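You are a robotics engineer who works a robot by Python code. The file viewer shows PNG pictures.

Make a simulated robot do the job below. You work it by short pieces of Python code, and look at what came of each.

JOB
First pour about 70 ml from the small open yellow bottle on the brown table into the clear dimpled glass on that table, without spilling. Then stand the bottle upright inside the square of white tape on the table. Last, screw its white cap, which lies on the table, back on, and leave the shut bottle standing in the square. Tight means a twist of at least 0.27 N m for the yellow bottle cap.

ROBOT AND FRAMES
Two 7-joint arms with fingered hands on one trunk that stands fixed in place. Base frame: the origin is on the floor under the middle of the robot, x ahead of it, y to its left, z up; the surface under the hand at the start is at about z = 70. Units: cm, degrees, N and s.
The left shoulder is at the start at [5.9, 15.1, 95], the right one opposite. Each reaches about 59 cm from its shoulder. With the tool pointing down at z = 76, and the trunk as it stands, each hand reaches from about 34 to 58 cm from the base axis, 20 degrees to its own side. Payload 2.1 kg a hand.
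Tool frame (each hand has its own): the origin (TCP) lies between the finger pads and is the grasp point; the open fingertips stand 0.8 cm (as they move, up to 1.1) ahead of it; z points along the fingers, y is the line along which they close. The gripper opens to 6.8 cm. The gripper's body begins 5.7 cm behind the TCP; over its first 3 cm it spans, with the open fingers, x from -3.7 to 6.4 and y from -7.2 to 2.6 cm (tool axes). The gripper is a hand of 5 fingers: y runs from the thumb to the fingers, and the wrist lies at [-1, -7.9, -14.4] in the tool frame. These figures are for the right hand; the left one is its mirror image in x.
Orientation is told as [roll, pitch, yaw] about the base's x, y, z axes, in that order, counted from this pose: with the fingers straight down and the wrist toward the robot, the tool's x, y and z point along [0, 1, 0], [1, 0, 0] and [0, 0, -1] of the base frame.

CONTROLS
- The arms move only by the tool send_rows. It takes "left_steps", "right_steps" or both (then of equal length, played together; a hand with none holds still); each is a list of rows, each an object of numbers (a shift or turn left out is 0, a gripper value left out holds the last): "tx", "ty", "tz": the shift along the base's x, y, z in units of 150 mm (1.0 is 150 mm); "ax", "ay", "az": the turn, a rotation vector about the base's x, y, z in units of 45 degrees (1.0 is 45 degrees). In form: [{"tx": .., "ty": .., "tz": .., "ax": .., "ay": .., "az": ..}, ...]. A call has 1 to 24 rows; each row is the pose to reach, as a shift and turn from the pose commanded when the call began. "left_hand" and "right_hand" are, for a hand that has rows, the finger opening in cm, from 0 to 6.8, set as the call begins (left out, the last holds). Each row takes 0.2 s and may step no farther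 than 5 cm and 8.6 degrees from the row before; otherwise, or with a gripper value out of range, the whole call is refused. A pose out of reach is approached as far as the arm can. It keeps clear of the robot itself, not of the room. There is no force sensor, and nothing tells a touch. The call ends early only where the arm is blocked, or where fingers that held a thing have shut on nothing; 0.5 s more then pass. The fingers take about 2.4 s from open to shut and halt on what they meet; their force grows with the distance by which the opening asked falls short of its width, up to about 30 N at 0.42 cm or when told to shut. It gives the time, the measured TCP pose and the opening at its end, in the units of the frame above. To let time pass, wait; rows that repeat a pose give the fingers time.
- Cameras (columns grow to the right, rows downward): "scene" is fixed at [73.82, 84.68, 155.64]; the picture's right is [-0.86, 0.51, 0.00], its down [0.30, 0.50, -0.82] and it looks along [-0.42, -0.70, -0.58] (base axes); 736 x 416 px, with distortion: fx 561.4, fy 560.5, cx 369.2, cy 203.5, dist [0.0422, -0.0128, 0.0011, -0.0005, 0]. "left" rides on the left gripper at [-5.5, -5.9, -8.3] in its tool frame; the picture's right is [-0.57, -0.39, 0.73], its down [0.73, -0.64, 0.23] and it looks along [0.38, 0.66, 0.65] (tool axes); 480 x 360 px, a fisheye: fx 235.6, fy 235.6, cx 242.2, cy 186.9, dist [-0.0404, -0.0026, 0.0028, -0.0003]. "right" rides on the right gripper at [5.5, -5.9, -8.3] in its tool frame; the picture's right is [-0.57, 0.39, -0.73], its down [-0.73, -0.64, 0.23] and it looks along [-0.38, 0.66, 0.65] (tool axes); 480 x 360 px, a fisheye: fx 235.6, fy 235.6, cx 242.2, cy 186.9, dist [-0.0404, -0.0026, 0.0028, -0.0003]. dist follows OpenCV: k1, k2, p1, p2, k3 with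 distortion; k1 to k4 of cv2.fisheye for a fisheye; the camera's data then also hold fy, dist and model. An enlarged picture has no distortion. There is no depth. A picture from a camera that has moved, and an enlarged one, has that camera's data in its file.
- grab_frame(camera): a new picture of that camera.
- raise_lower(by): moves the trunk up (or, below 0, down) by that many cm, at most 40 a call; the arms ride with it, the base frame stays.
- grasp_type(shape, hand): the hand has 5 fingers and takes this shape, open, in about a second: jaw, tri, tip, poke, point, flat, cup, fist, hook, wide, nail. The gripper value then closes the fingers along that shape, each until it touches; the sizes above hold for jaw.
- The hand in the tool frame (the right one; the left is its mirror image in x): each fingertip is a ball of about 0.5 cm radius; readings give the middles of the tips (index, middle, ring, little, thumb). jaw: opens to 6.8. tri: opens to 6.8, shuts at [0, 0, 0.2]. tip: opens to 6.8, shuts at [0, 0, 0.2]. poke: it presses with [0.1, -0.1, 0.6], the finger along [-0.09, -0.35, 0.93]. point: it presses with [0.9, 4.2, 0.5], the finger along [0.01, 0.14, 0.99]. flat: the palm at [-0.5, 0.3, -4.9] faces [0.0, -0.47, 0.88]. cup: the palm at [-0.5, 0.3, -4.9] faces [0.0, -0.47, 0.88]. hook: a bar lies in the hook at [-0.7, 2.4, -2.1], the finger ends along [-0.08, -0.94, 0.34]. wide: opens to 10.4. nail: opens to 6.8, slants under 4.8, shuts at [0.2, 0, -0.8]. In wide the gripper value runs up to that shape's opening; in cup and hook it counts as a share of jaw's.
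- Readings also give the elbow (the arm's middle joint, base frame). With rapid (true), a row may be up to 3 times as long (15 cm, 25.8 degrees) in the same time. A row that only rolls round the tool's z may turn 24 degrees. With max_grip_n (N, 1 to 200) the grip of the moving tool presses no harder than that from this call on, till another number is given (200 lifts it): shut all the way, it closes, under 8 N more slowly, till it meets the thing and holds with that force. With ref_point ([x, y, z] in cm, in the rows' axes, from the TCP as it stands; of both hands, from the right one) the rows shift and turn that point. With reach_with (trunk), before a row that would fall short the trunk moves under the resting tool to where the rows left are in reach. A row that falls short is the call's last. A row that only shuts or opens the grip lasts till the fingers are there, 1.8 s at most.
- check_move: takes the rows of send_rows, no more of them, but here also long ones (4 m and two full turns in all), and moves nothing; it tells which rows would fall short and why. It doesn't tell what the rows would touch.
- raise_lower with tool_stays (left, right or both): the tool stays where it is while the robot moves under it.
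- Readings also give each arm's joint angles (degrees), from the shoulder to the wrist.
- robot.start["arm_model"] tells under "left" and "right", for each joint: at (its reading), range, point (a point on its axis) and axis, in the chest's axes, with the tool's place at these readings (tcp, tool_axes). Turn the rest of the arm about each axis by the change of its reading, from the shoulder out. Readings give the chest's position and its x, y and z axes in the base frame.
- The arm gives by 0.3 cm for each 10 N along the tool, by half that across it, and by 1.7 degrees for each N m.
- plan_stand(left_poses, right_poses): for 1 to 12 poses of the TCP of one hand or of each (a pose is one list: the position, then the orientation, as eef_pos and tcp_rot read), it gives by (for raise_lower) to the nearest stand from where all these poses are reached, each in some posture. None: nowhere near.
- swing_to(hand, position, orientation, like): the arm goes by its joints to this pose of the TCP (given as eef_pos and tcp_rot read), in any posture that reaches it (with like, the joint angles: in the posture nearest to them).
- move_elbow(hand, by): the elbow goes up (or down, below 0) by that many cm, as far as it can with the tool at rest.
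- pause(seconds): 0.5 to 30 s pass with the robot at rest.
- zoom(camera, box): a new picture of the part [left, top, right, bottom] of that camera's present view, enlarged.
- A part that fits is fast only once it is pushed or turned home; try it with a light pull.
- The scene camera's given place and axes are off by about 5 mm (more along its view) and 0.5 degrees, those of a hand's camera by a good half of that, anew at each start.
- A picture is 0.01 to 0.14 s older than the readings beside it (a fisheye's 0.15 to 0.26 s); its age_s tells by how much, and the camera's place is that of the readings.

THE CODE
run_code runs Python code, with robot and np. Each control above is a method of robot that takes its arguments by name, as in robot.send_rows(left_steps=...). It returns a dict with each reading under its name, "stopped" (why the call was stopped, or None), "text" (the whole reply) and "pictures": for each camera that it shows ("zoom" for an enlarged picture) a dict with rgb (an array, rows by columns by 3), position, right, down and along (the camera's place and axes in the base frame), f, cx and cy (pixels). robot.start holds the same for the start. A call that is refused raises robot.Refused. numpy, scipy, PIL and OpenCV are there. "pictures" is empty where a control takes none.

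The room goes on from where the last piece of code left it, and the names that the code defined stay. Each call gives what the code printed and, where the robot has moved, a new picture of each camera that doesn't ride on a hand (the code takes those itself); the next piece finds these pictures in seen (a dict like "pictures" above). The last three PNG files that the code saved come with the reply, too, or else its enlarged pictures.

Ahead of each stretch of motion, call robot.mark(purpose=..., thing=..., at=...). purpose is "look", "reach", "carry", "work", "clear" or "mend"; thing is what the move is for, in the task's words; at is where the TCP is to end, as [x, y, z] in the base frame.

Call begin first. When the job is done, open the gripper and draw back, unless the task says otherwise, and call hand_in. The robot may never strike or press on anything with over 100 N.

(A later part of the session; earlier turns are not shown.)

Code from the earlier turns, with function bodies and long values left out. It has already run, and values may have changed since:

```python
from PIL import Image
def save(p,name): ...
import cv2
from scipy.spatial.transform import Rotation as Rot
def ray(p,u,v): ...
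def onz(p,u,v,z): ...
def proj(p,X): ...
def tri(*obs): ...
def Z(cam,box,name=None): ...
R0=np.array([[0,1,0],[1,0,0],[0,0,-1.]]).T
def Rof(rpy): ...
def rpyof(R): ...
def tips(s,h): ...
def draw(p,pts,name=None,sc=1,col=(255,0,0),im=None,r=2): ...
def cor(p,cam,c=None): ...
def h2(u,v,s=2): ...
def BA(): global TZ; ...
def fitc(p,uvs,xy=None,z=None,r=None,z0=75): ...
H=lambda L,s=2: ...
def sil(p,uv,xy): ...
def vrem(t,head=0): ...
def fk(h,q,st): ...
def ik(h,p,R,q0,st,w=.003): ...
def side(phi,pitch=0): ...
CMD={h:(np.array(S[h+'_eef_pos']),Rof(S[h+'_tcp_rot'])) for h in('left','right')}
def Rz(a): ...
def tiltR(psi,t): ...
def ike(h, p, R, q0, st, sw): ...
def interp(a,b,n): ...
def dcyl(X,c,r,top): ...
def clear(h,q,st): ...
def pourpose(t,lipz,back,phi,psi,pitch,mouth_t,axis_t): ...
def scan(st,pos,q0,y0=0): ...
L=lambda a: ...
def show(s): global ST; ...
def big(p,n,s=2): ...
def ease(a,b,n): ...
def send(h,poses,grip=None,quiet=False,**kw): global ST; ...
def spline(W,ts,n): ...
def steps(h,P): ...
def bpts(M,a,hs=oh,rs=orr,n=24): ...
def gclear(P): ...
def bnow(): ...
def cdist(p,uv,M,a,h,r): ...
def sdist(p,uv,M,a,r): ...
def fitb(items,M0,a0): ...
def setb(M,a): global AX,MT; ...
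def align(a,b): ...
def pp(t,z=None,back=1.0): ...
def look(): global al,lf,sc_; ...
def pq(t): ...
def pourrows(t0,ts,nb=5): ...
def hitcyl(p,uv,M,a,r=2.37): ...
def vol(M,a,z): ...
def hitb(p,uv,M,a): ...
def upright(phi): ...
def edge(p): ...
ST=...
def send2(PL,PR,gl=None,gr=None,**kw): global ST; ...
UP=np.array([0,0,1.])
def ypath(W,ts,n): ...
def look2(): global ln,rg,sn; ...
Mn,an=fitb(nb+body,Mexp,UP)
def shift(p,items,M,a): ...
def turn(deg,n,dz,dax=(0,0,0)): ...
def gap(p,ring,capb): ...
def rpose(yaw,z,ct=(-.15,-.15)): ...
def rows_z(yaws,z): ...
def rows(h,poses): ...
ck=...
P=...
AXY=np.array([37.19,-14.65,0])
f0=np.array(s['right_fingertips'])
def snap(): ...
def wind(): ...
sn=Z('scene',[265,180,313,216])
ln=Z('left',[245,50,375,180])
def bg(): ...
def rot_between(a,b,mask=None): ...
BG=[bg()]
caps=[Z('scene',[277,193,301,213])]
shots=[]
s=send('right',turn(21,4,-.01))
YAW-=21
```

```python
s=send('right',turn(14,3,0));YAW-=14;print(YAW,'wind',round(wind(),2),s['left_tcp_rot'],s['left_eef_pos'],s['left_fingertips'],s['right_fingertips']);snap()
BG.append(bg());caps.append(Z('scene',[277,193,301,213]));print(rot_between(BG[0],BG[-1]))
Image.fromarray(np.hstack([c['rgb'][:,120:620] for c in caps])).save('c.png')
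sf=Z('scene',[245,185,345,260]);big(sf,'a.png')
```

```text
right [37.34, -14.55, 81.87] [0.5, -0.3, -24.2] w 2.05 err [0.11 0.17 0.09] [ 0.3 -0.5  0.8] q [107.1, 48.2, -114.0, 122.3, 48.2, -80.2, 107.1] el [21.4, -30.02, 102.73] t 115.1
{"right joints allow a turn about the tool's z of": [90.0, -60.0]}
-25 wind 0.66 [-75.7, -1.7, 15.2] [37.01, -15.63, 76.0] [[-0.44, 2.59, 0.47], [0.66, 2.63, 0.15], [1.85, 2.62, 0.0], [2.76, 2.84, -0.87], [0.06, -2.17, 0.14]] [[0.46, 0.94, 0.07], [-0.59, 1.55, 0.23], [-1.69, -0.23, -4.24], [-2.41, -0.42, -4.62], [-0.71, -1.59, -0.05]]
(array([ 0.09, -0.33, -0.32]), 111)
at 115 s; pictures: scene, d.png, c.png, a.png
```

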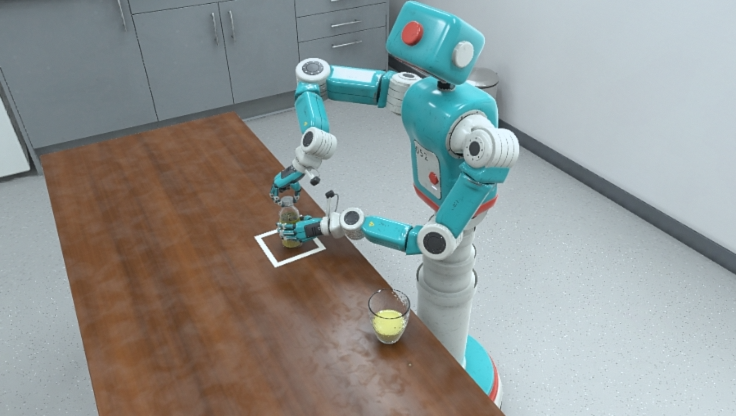

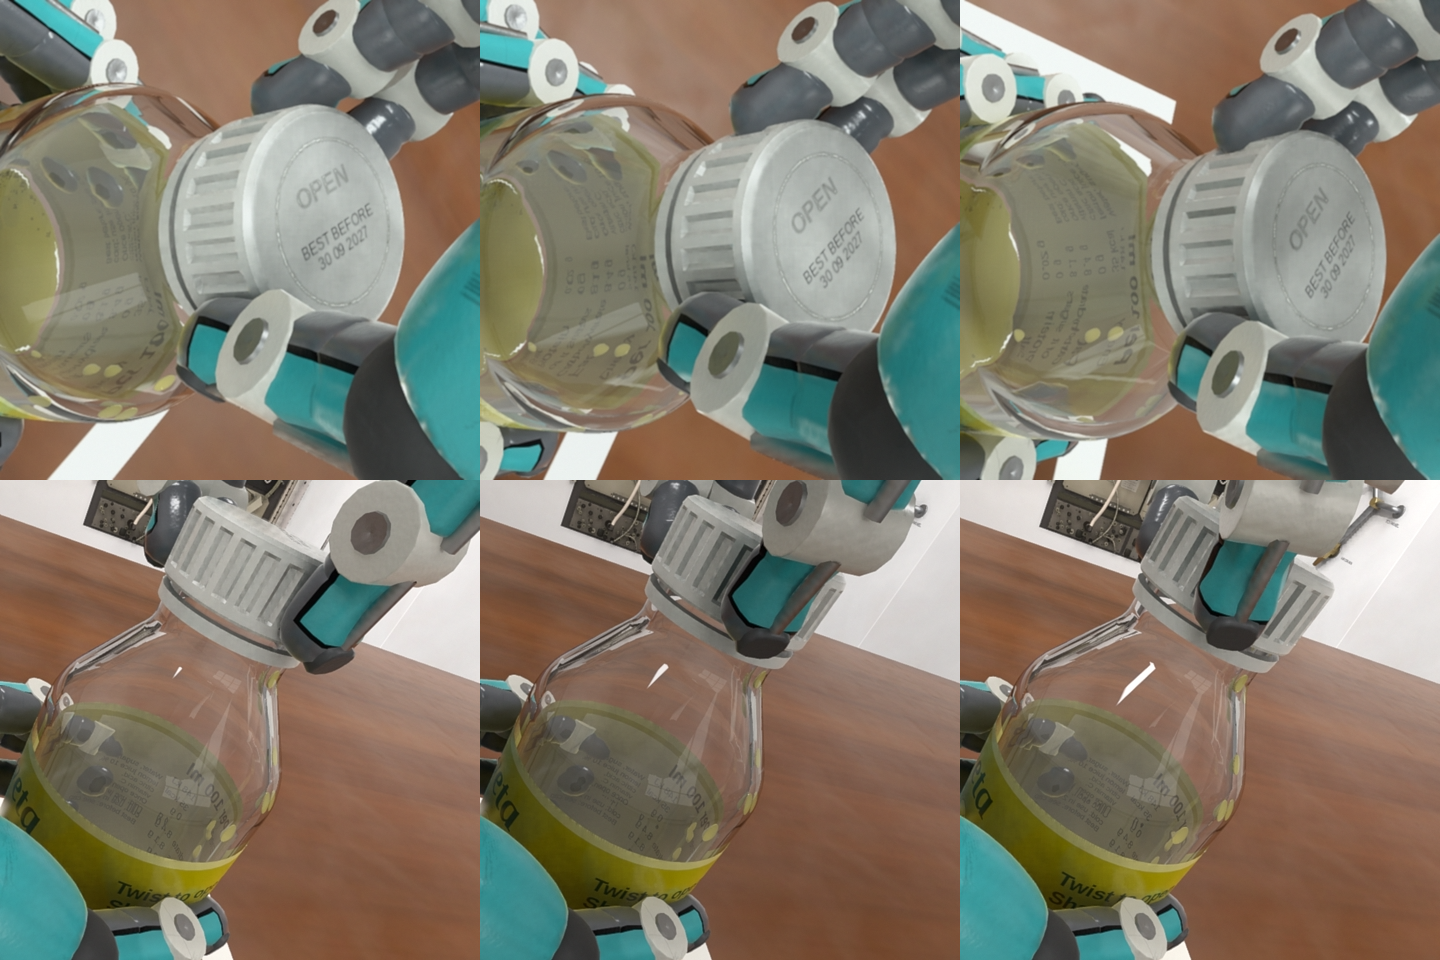

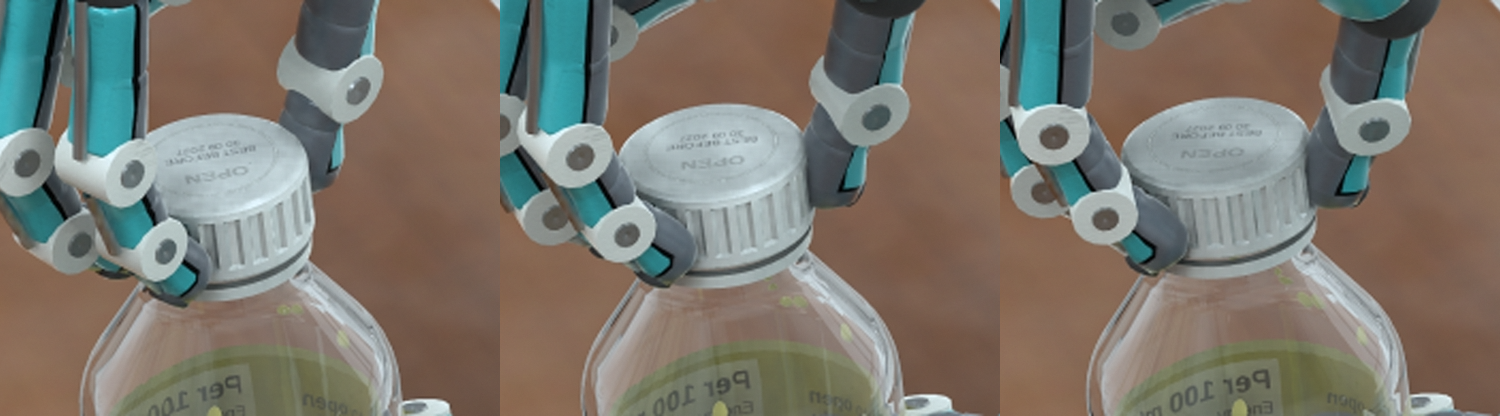

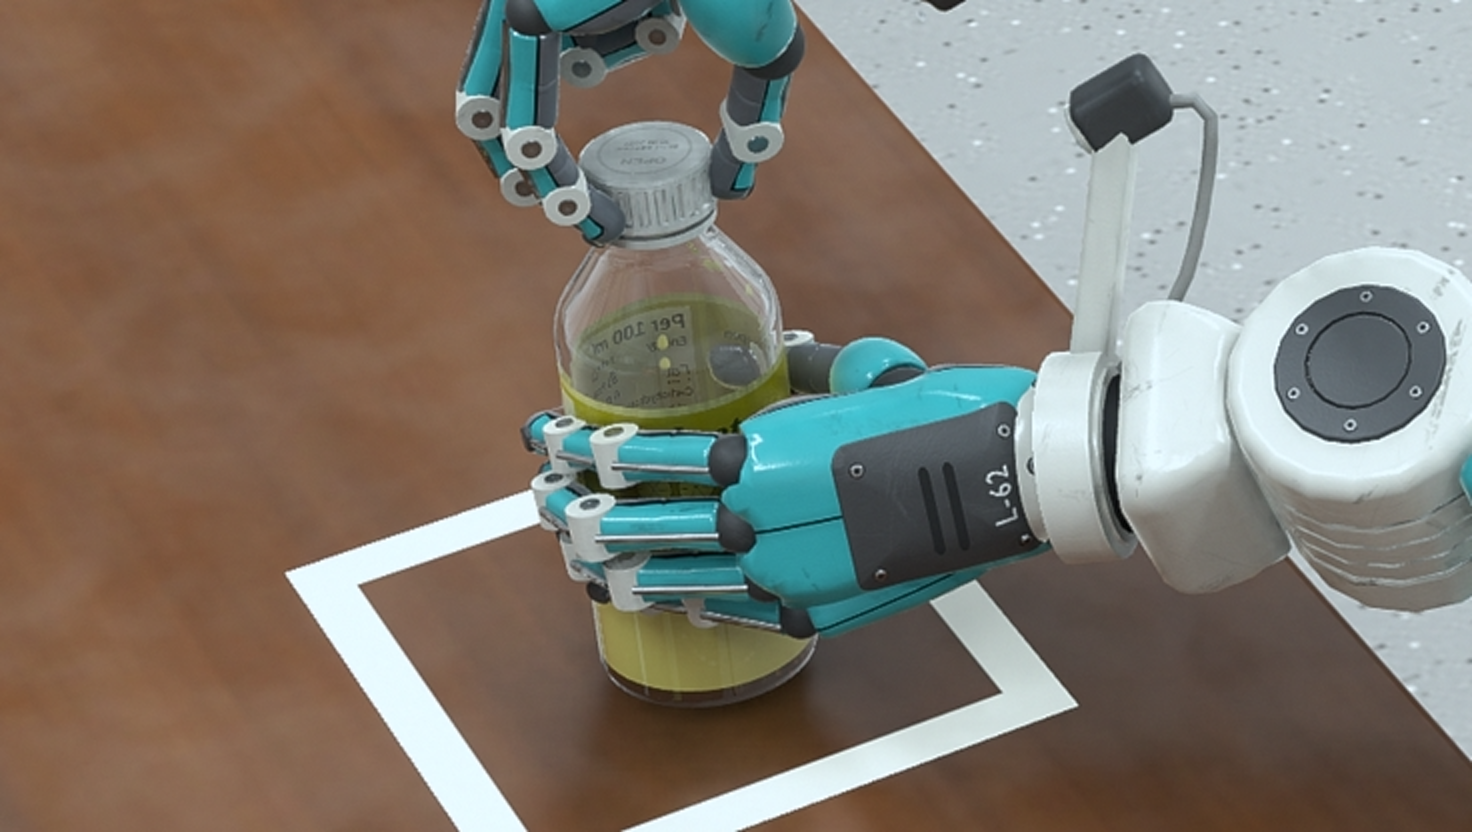

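```python
al=Z('left',[170,100,350,335]);draw(cor(al,'left'),bpts(Mn+[.09,-.15,-.1],UP,[.1,10.83],[2.36,1.32]),'a.png',2)
sb=Z('scene',[265,192,325,252]);draw(cor(sb,'scene'),bpts(Mn+[.04,-.21,.08],UP,[.1,10.83],[2.36,1.32]),'b.png',2)
rw=robot.grab_frame(camera='right')['pictures']['right'];big(rw,'c.png',2)
def rbg(): return Z('right',[300,10,420,130])
RB=[rbg()]
```

```text
at 115 s; pictures: a.png, b.png, c.png
```

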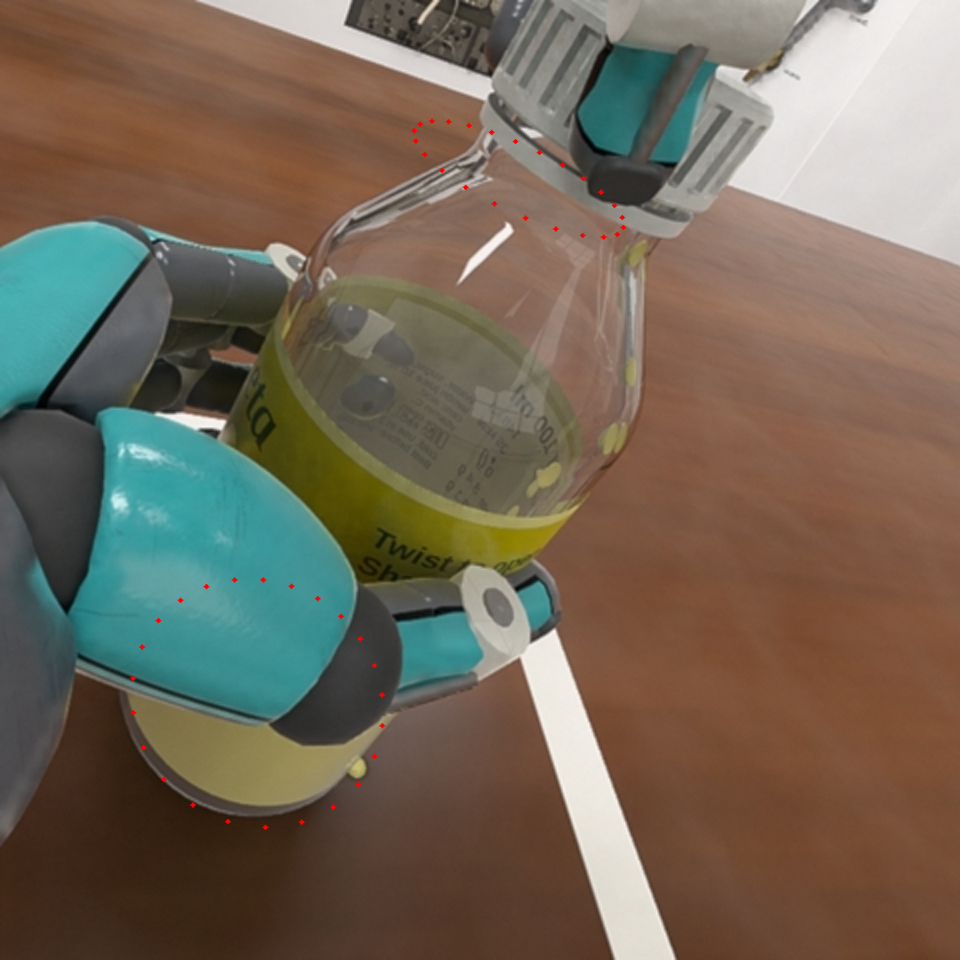

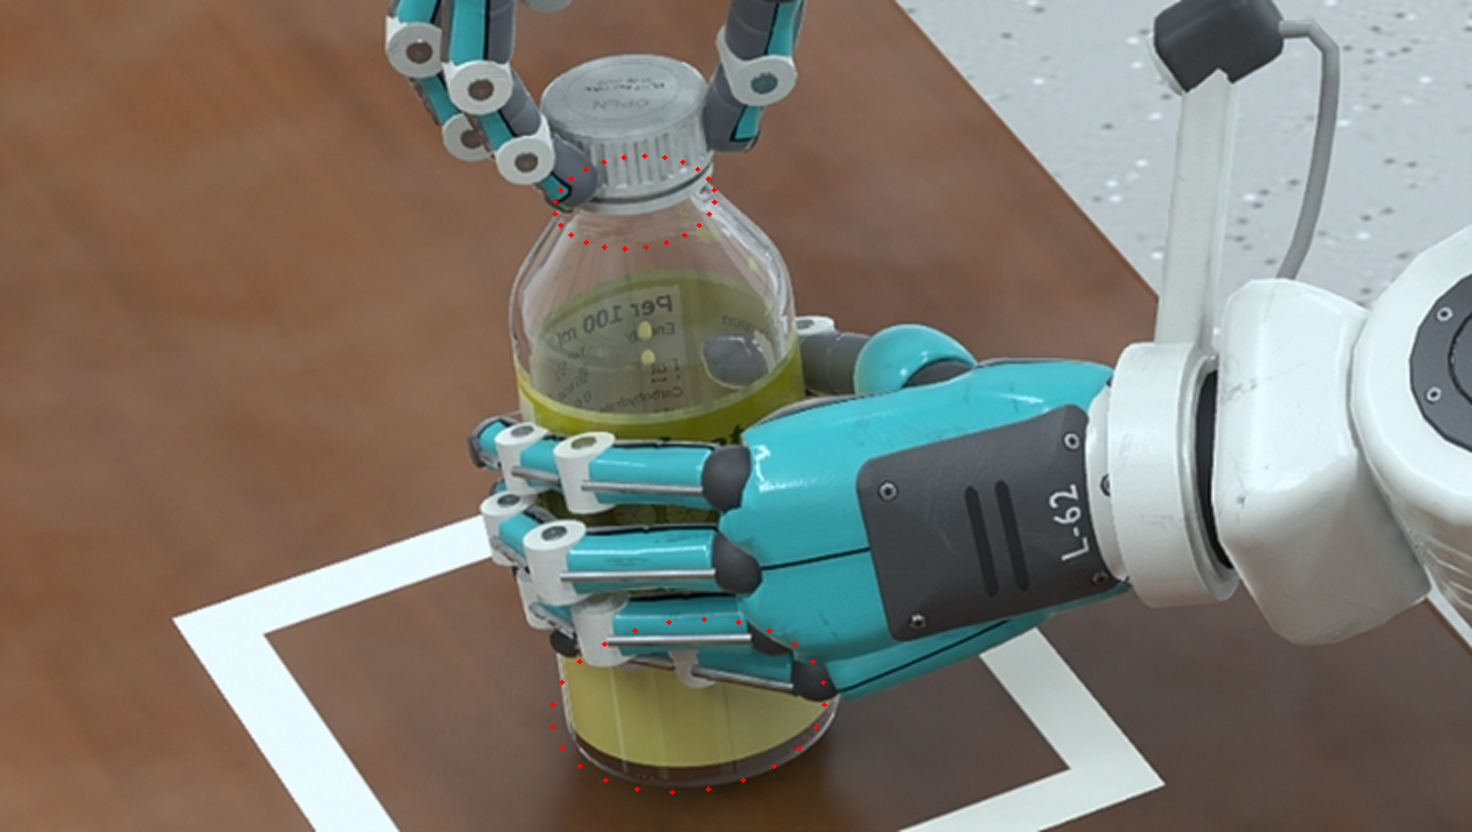

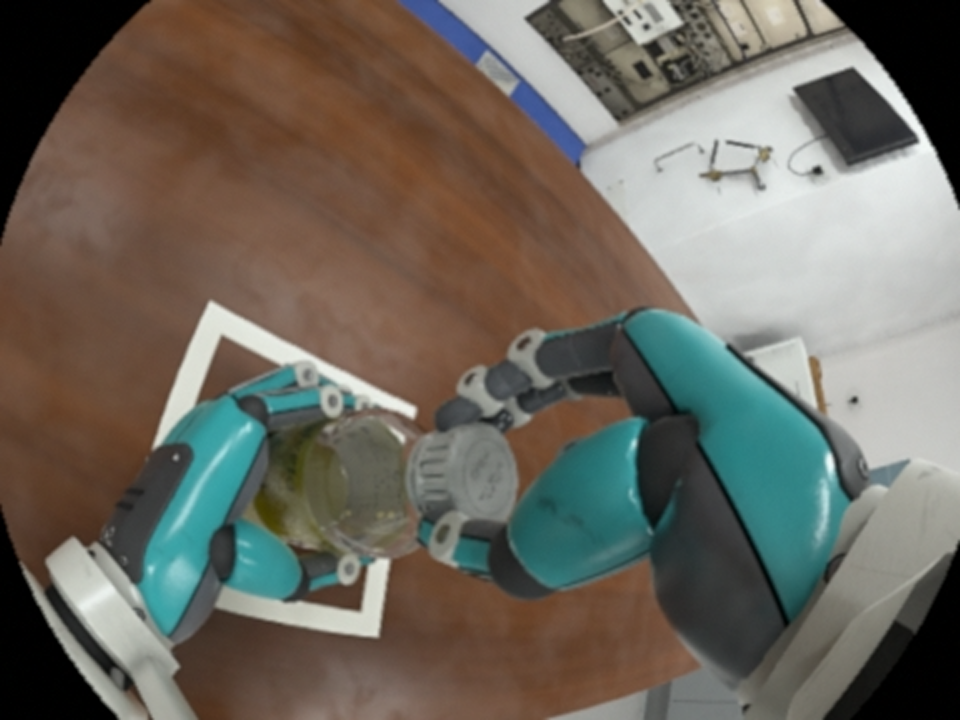

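```python
p=cor(al,'left');ps=cor(sb,'scene')
it=[(p,H([(481,123),(520,160),(580,202),(640,232),(670,238),(686,229)]),10.83,1.32),(p,H([(122,705),(150,765),(200,805),(255,817),(315,801)]),.1,2.36),(p,H([(385,728),(560,530),(250,380),(222,435)]),None,2.37)]
its=[(ps,H([(590,211),(630,215),(680,202),(710,172)]),10.83,1.32),(ps,H([(575,740),(625,776),(690,787),(770,768),(825,728)]),.1,2.36),(ps,H([(518,400),(561,680),(802,370)]),None,2.37)]
fitb(its,Mn,UP);Mx,ax=fitb(it+its,Mn,UP)
s=send('right',turn(20,5,0,(.15,.4,0)));AXY=AXY+[.15,.4,0];YAW-=20;print(YAW,'wind',round(wind(),2),s['left_tcp_rot'],s['left_eef_pos'],s['left_fingertips'],s['right_fingertips']);snap()
BG.append(bg());caps.append(Z('scene',[277,193,301,213]));print(rot_between(BG[0],BG[-1]))
Image.fromarray(np.hstack([c['rgb'][:,120:620] for c in caps[-3:]])).save('c.png')
RB=[rbg()];save(RB[0],'a.png')
```

```text
M [ 37.13 -14.76  82.65] a [ 0.    -0.079  0.997] tilt 4.5 psi -89.8 rms 0.021
M [ 36.85 -15.32  82.22] a [-0.02  -0.083  0.996] tilt 4.9 psi -103.7 rms 0.051
right [37.5, -14.25, 81.96] [0.2, -0.3, -44.1] w 1.87 err [0.15 0.08 0.18] [-0.1 -0.4  0.9] q [104.0, 40.1, -110.0, 115.9, 55.1, -93.3, 123.4] el [23.18, -27.19, 102.44] t 116.6
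{"right joints allow a turn about the tool's z of": [70.0, -80.0]}
-45 wind 1.36 [-75.6, -1.7, 15.2] [37.14, -15.46, 75.84] [[-0.44, 2.59, 0.47], [0.73, 2.52, 0.2], [1.83, 2.49, 0.12], [2.76, 2.84, -0.87], [-0.1, -2.04, 0.07]] [[0.59, 0.73, 0.11], [-0.5, 1.53, 0.17], [-1.69, -0.23, -4.24], [-2.41, -0.42, -4.62], [-1.3, -1.31, -0.08]]
(array([ 0.07, -0.35, -0.36]), 116)
at 117 s; pictures: scene, d.png, c.png, a.png
```

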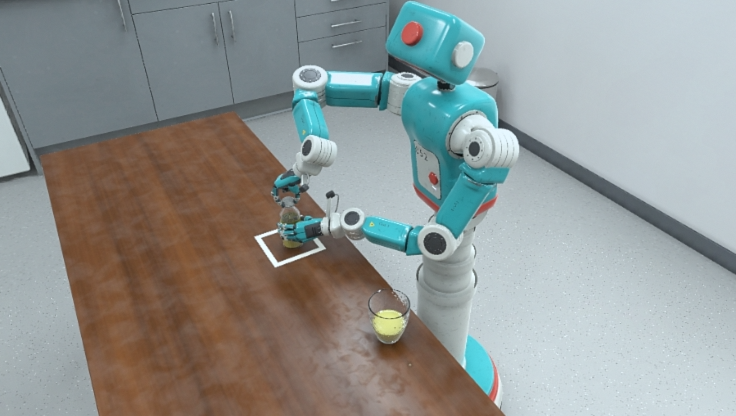

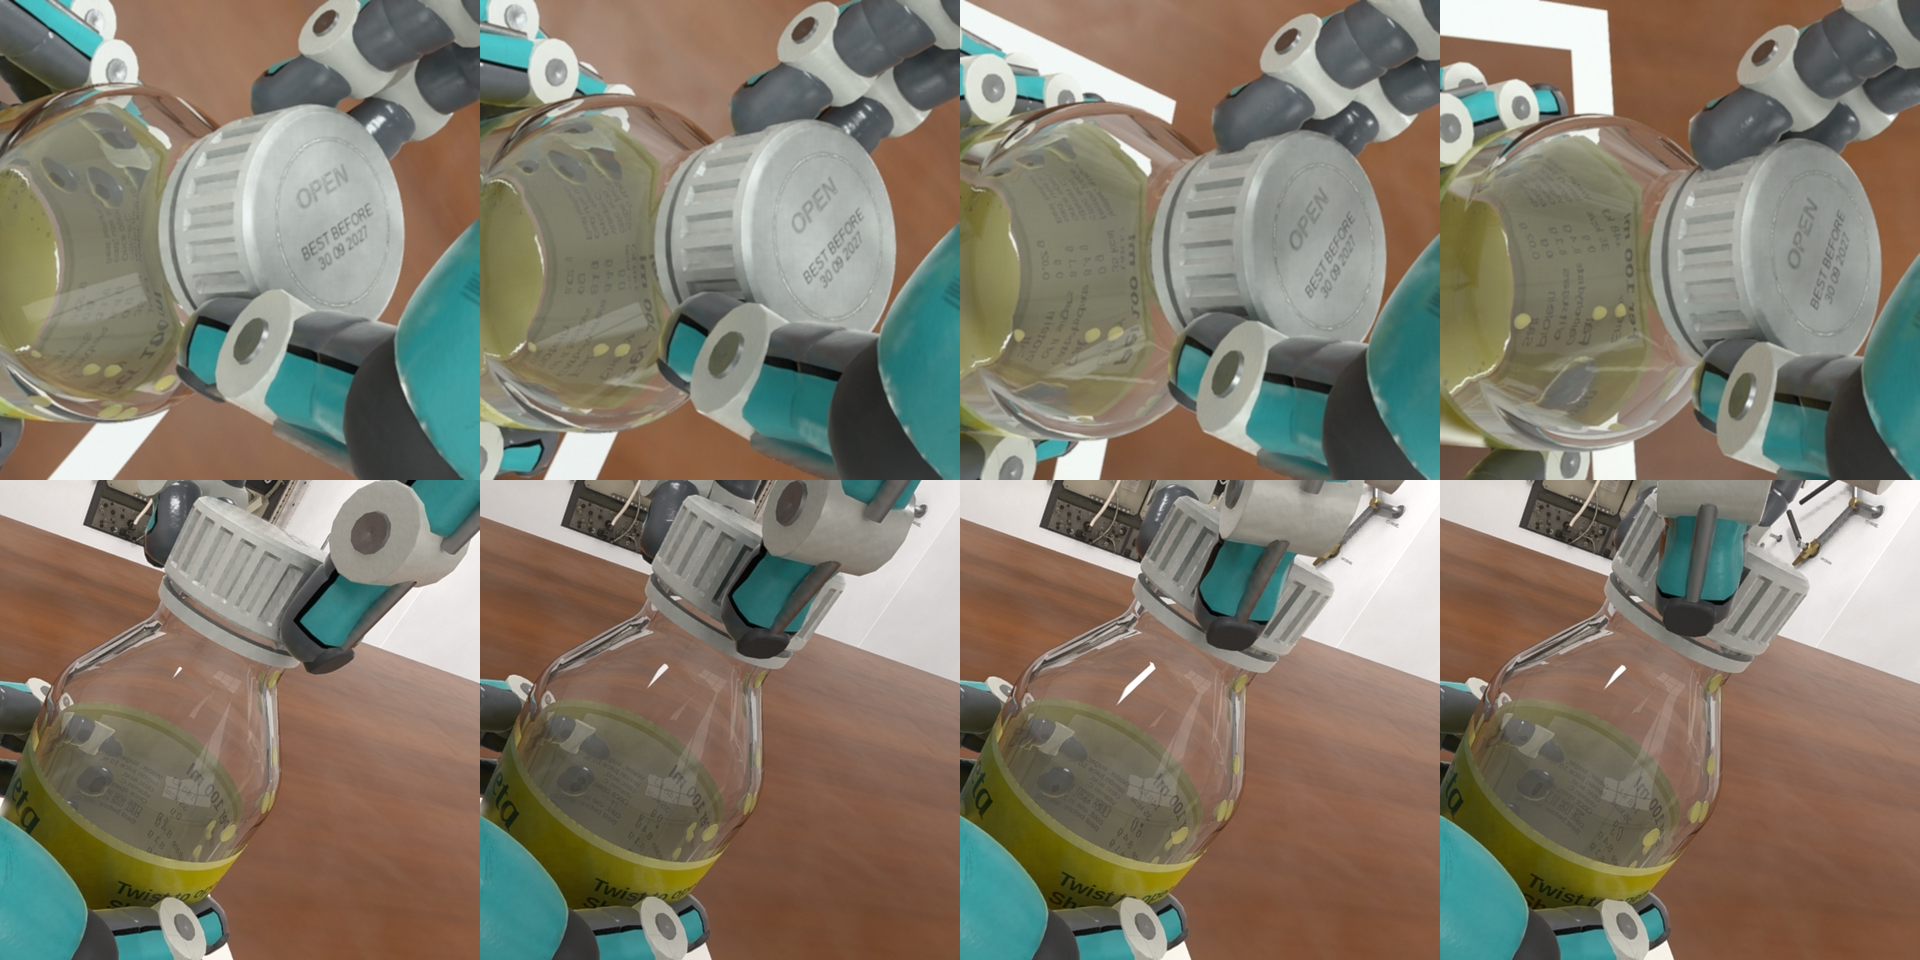

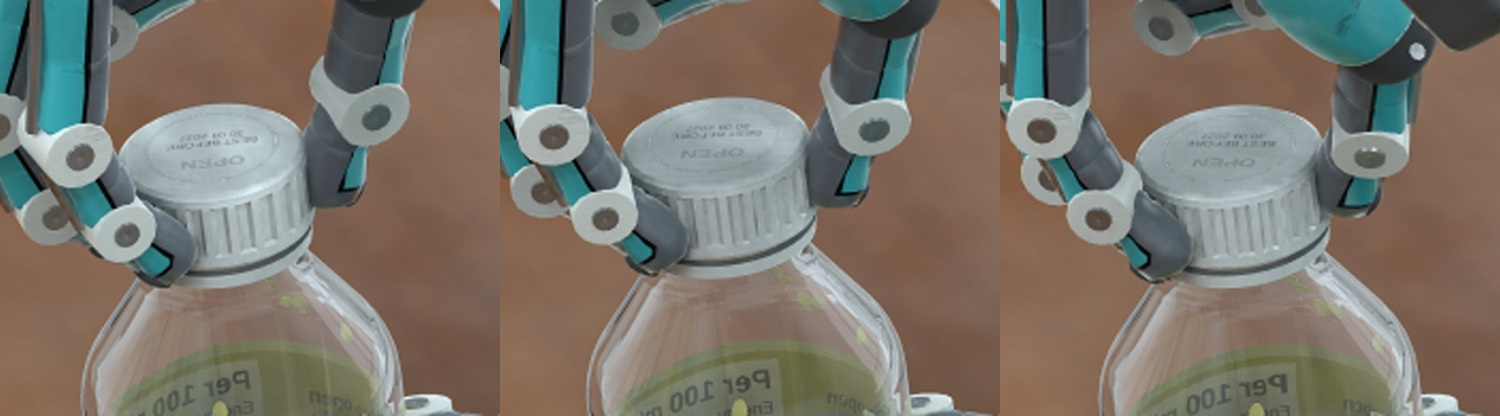

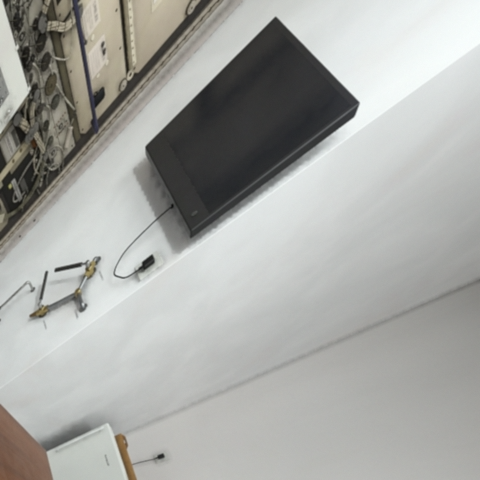

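```python
RB2=[Z('right',[255,0,345,70])]
robot.mark(purpose='clear',thing='white cap',at=[38,-24,92])
s=send('right',[CMD['right']],grip=5.2);print(s['left_tcp_rot'],s['left_eef_pos'],s['right_fingertips'])
BG.append(bg());RB.append(rbg());RB2.append(Z('right',[255,0,345,70]));caps.append(Z('scene',[277,193,301,213]))
print('left load',rot_between(BG[-1],BG[-2]),'right load',rot_between(RB[1],RB[0]),rot_between(RB2[1],RB2[0]))
Image.fromarray(np.hstack([c['rgb'][:,120:620] for c in caps[-3:]])).save('c.png')
al=Z('left',[170,90,350,335]);big(al,'a.png');sb=Z('scene',[265,192,325,252]);big(sb,'b.png')
```

```text
right [37.29, -14.3, 81.73] [0.1, -0.1, -45.0] w 5.04 err [-0.06  0.03 -0.05] [-0.  -0.1  0. ] q [103.9, 39.9, -110.0, 115.7, 55.6, -93.8, 124.1] el [23.24, -27.24, 101.98] t 118.9
{"right joints allow a turn about the tool's z of": [70.0, -80.0]}
[-75.9, -1.4, 15.9] [37.23, -15.33, 75.94] [[0.57, 3.0, 0.37], [-0.62, 3.09, 0.17], [-1.65, -0.39, -3.65], [-2.41, -0.53, -4.12], [0.02, -3.11, 0.18]]
left load (array([ 0.28, -0.23, -0.72]), 105) right load (array([-0.11, -0.4 ,  2.33]), 123) (array([-0.11, -0.39,  2.32]), 56)
at 119 s; pictures: scene, c.png, a.png, b.png
```

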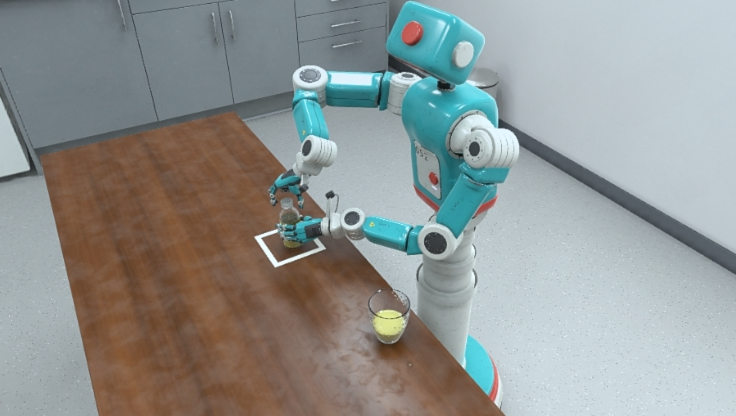

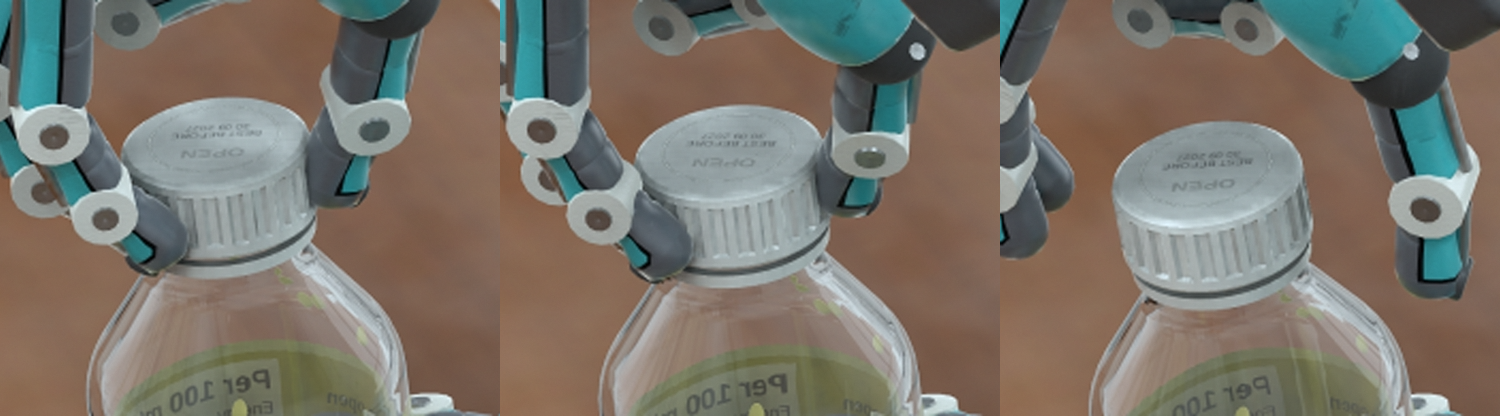

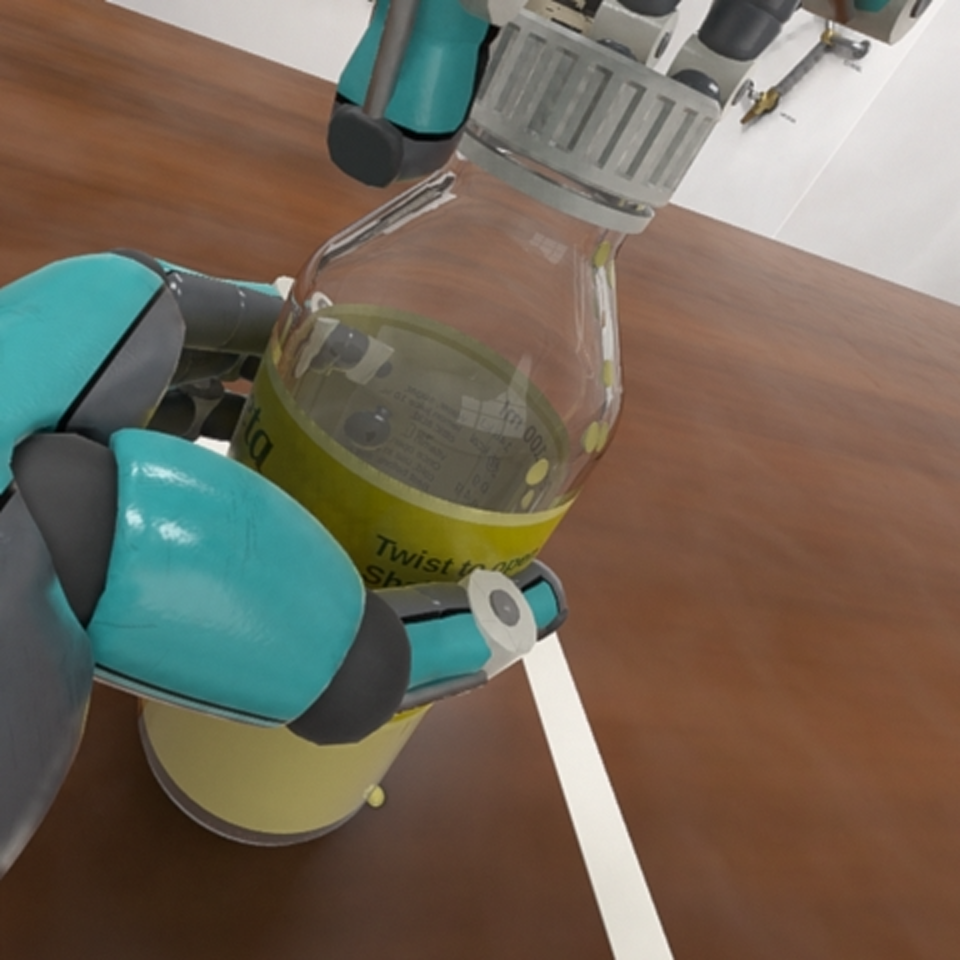

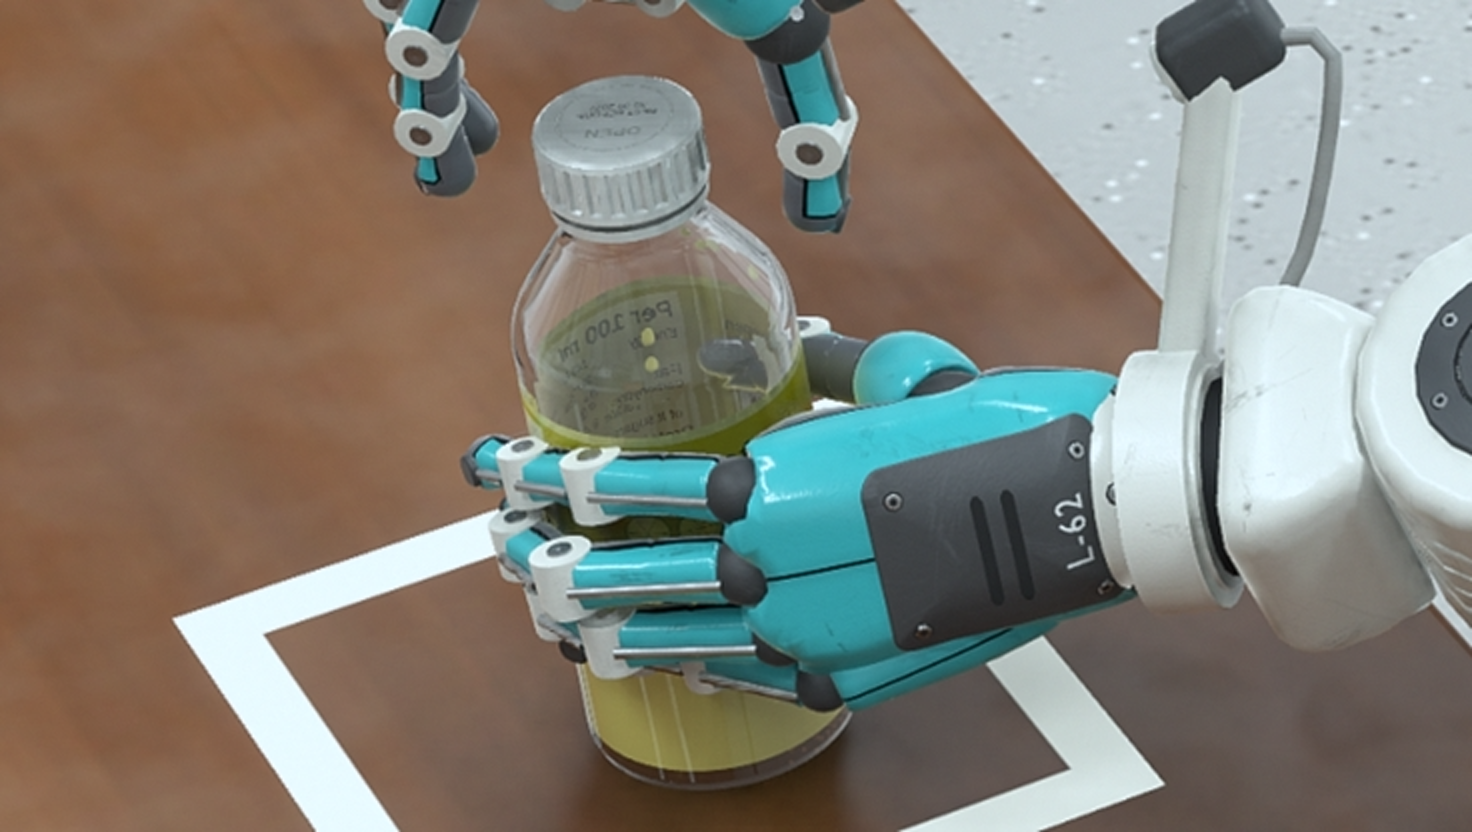

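```python
pl0,Rl0=CMD['left'];pr0,Rr0=CMD['right']
bk=-np.array([np.cos(np.radians(-74)),np.sin(np.radians(-74)),0])
PL=[(pl0,Rl0)]*7+spline([(pl0,Rl0),(pl0+bk*5+[0,0,1.2],Rl0),(pl0+bk*12+[1,0,8],Rl0)],np.array([0,4,9.]),9)
PR=spline([(pr0,Rr0),(pr0+[0,0,4],Rr0),(np.array([36,-25,94.]),Rz(-10)@R0)],np.array([0,5,16.]),16)
ck=robot.check_move(left_steps=rows('left',PL),right_steps=rows('right',PR))['text'];print(ck)
if ck.startswith('every'):
    robot.mark(purpose='clear',thing='yellow bottle',at=L(PL[-1][0]))
    s=send2(PL,PR,gl=6.8)
    sb=Z('scene',[240,190,340,272]);big(sb,'a.png')
    sgf=Z('scene',[362,300,420,348]);print(edge(sgf));big(Z('scene',[340,280,470,385]),'b.png')
    big(Z('left',[250,190,370,330]),'c.png')
```

```text
every row is in reach
left fingertips at the last pose, as now bent (base frame): [[37.7, -3.6, 84.1], [37.2, -3.3, 83.2], [37.2, -2.8, 82.2], [37.0, -1.8, 81.4], [32.9, -4.7, 83.9]]
right fingertips at the last pose, as now bent (base frame): [[39.1, -24.9, 93.7], [38.9, -26.1, 93.8], [35.3, -26.5, 97.7], [35.1, -27.3, 98.1], [32.9, -24.5, 93.8]]
left [34.89, -3.75, 83.92] [-75.9, -1.4, 15.9] w 6.24 q [32.2, 35.1, -60.5, 123.4, -18.2, -38.8, 137.2] el [13.96, 25.74, 84.2]
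right [36.04, -25.2, 93.98] [0.1, -0.3, -9.8] w 5.04 q [124.0, 78.2, -98.7, 119.5, 73.9, -78.5, 51.9] el [11.27, -36.02, 103.84]
t 122.4 stopped None chest [3.41, -0.07, 101.39]
81.57142857142857
at 122 s; pictures: scene, a.png, b.png, c.png
```

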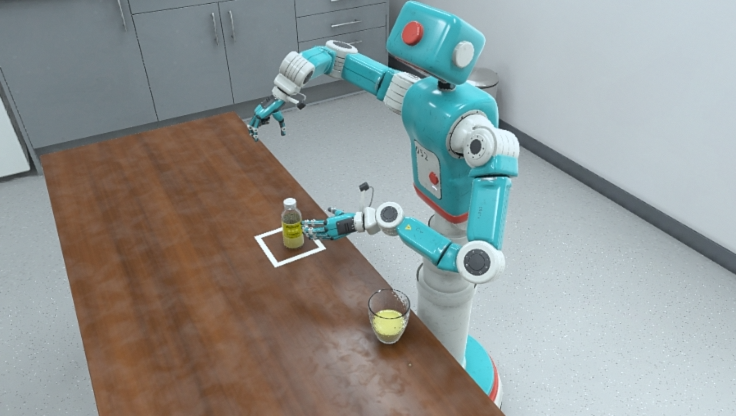

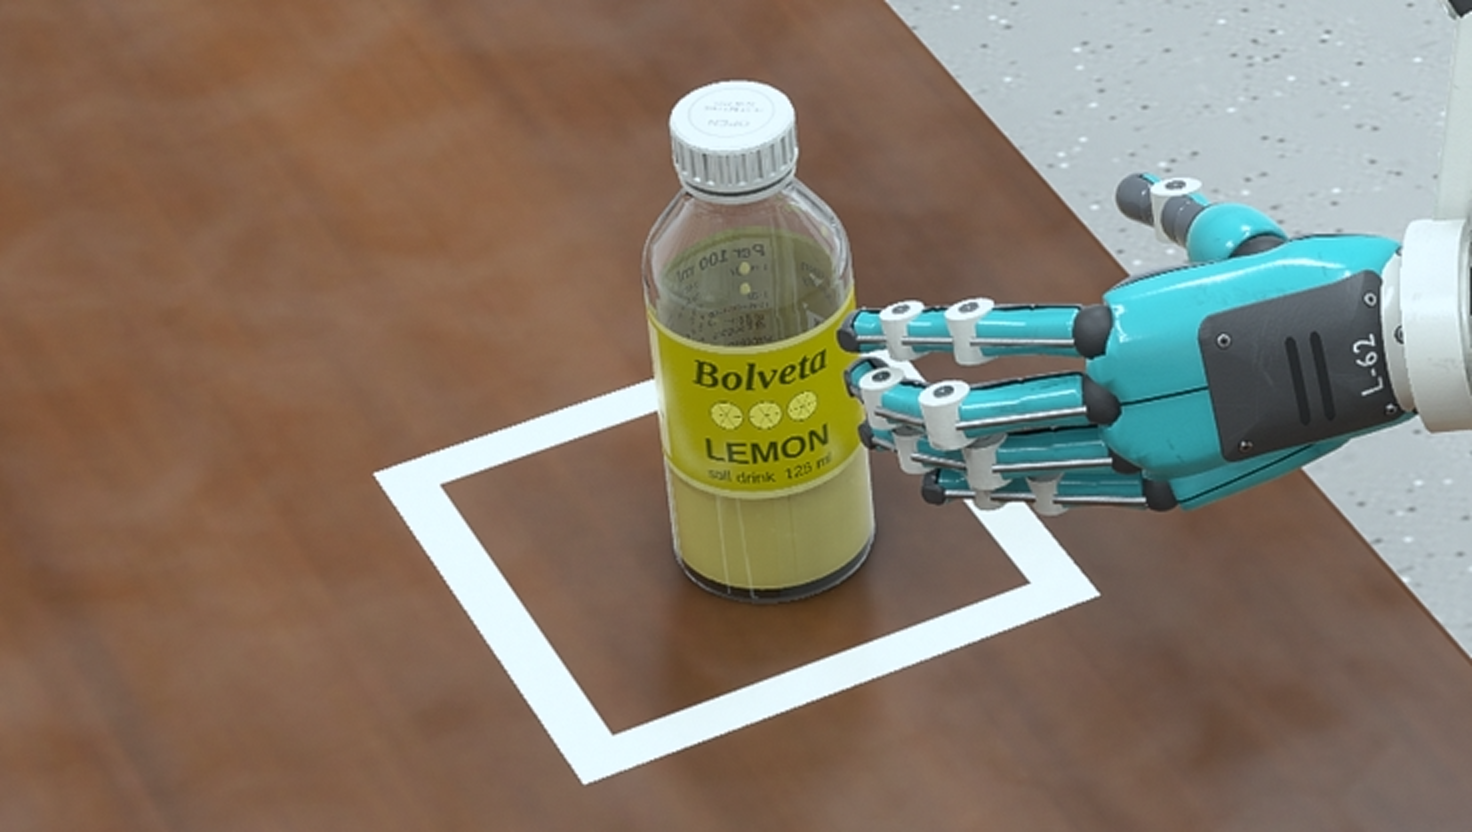

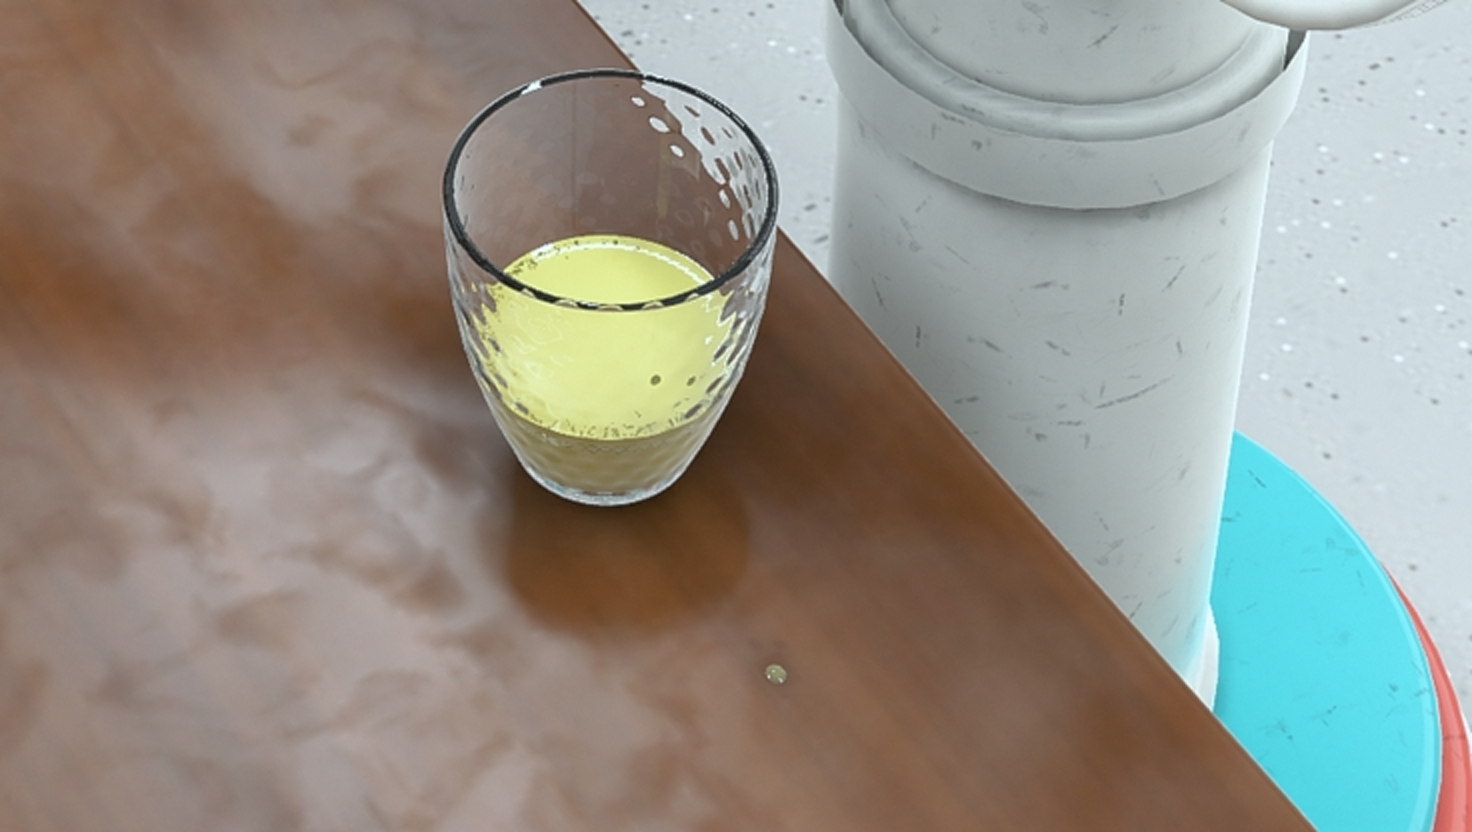

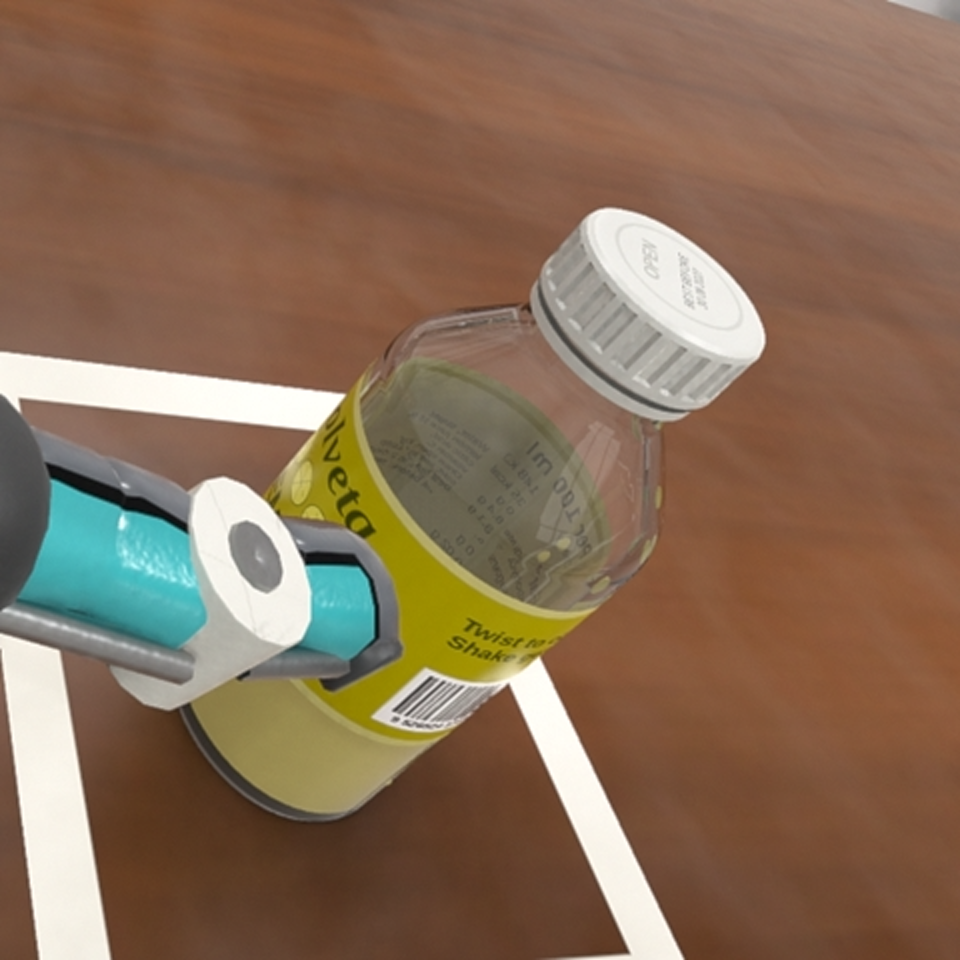

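Request:
hand_in()

```text
Handed in.
```

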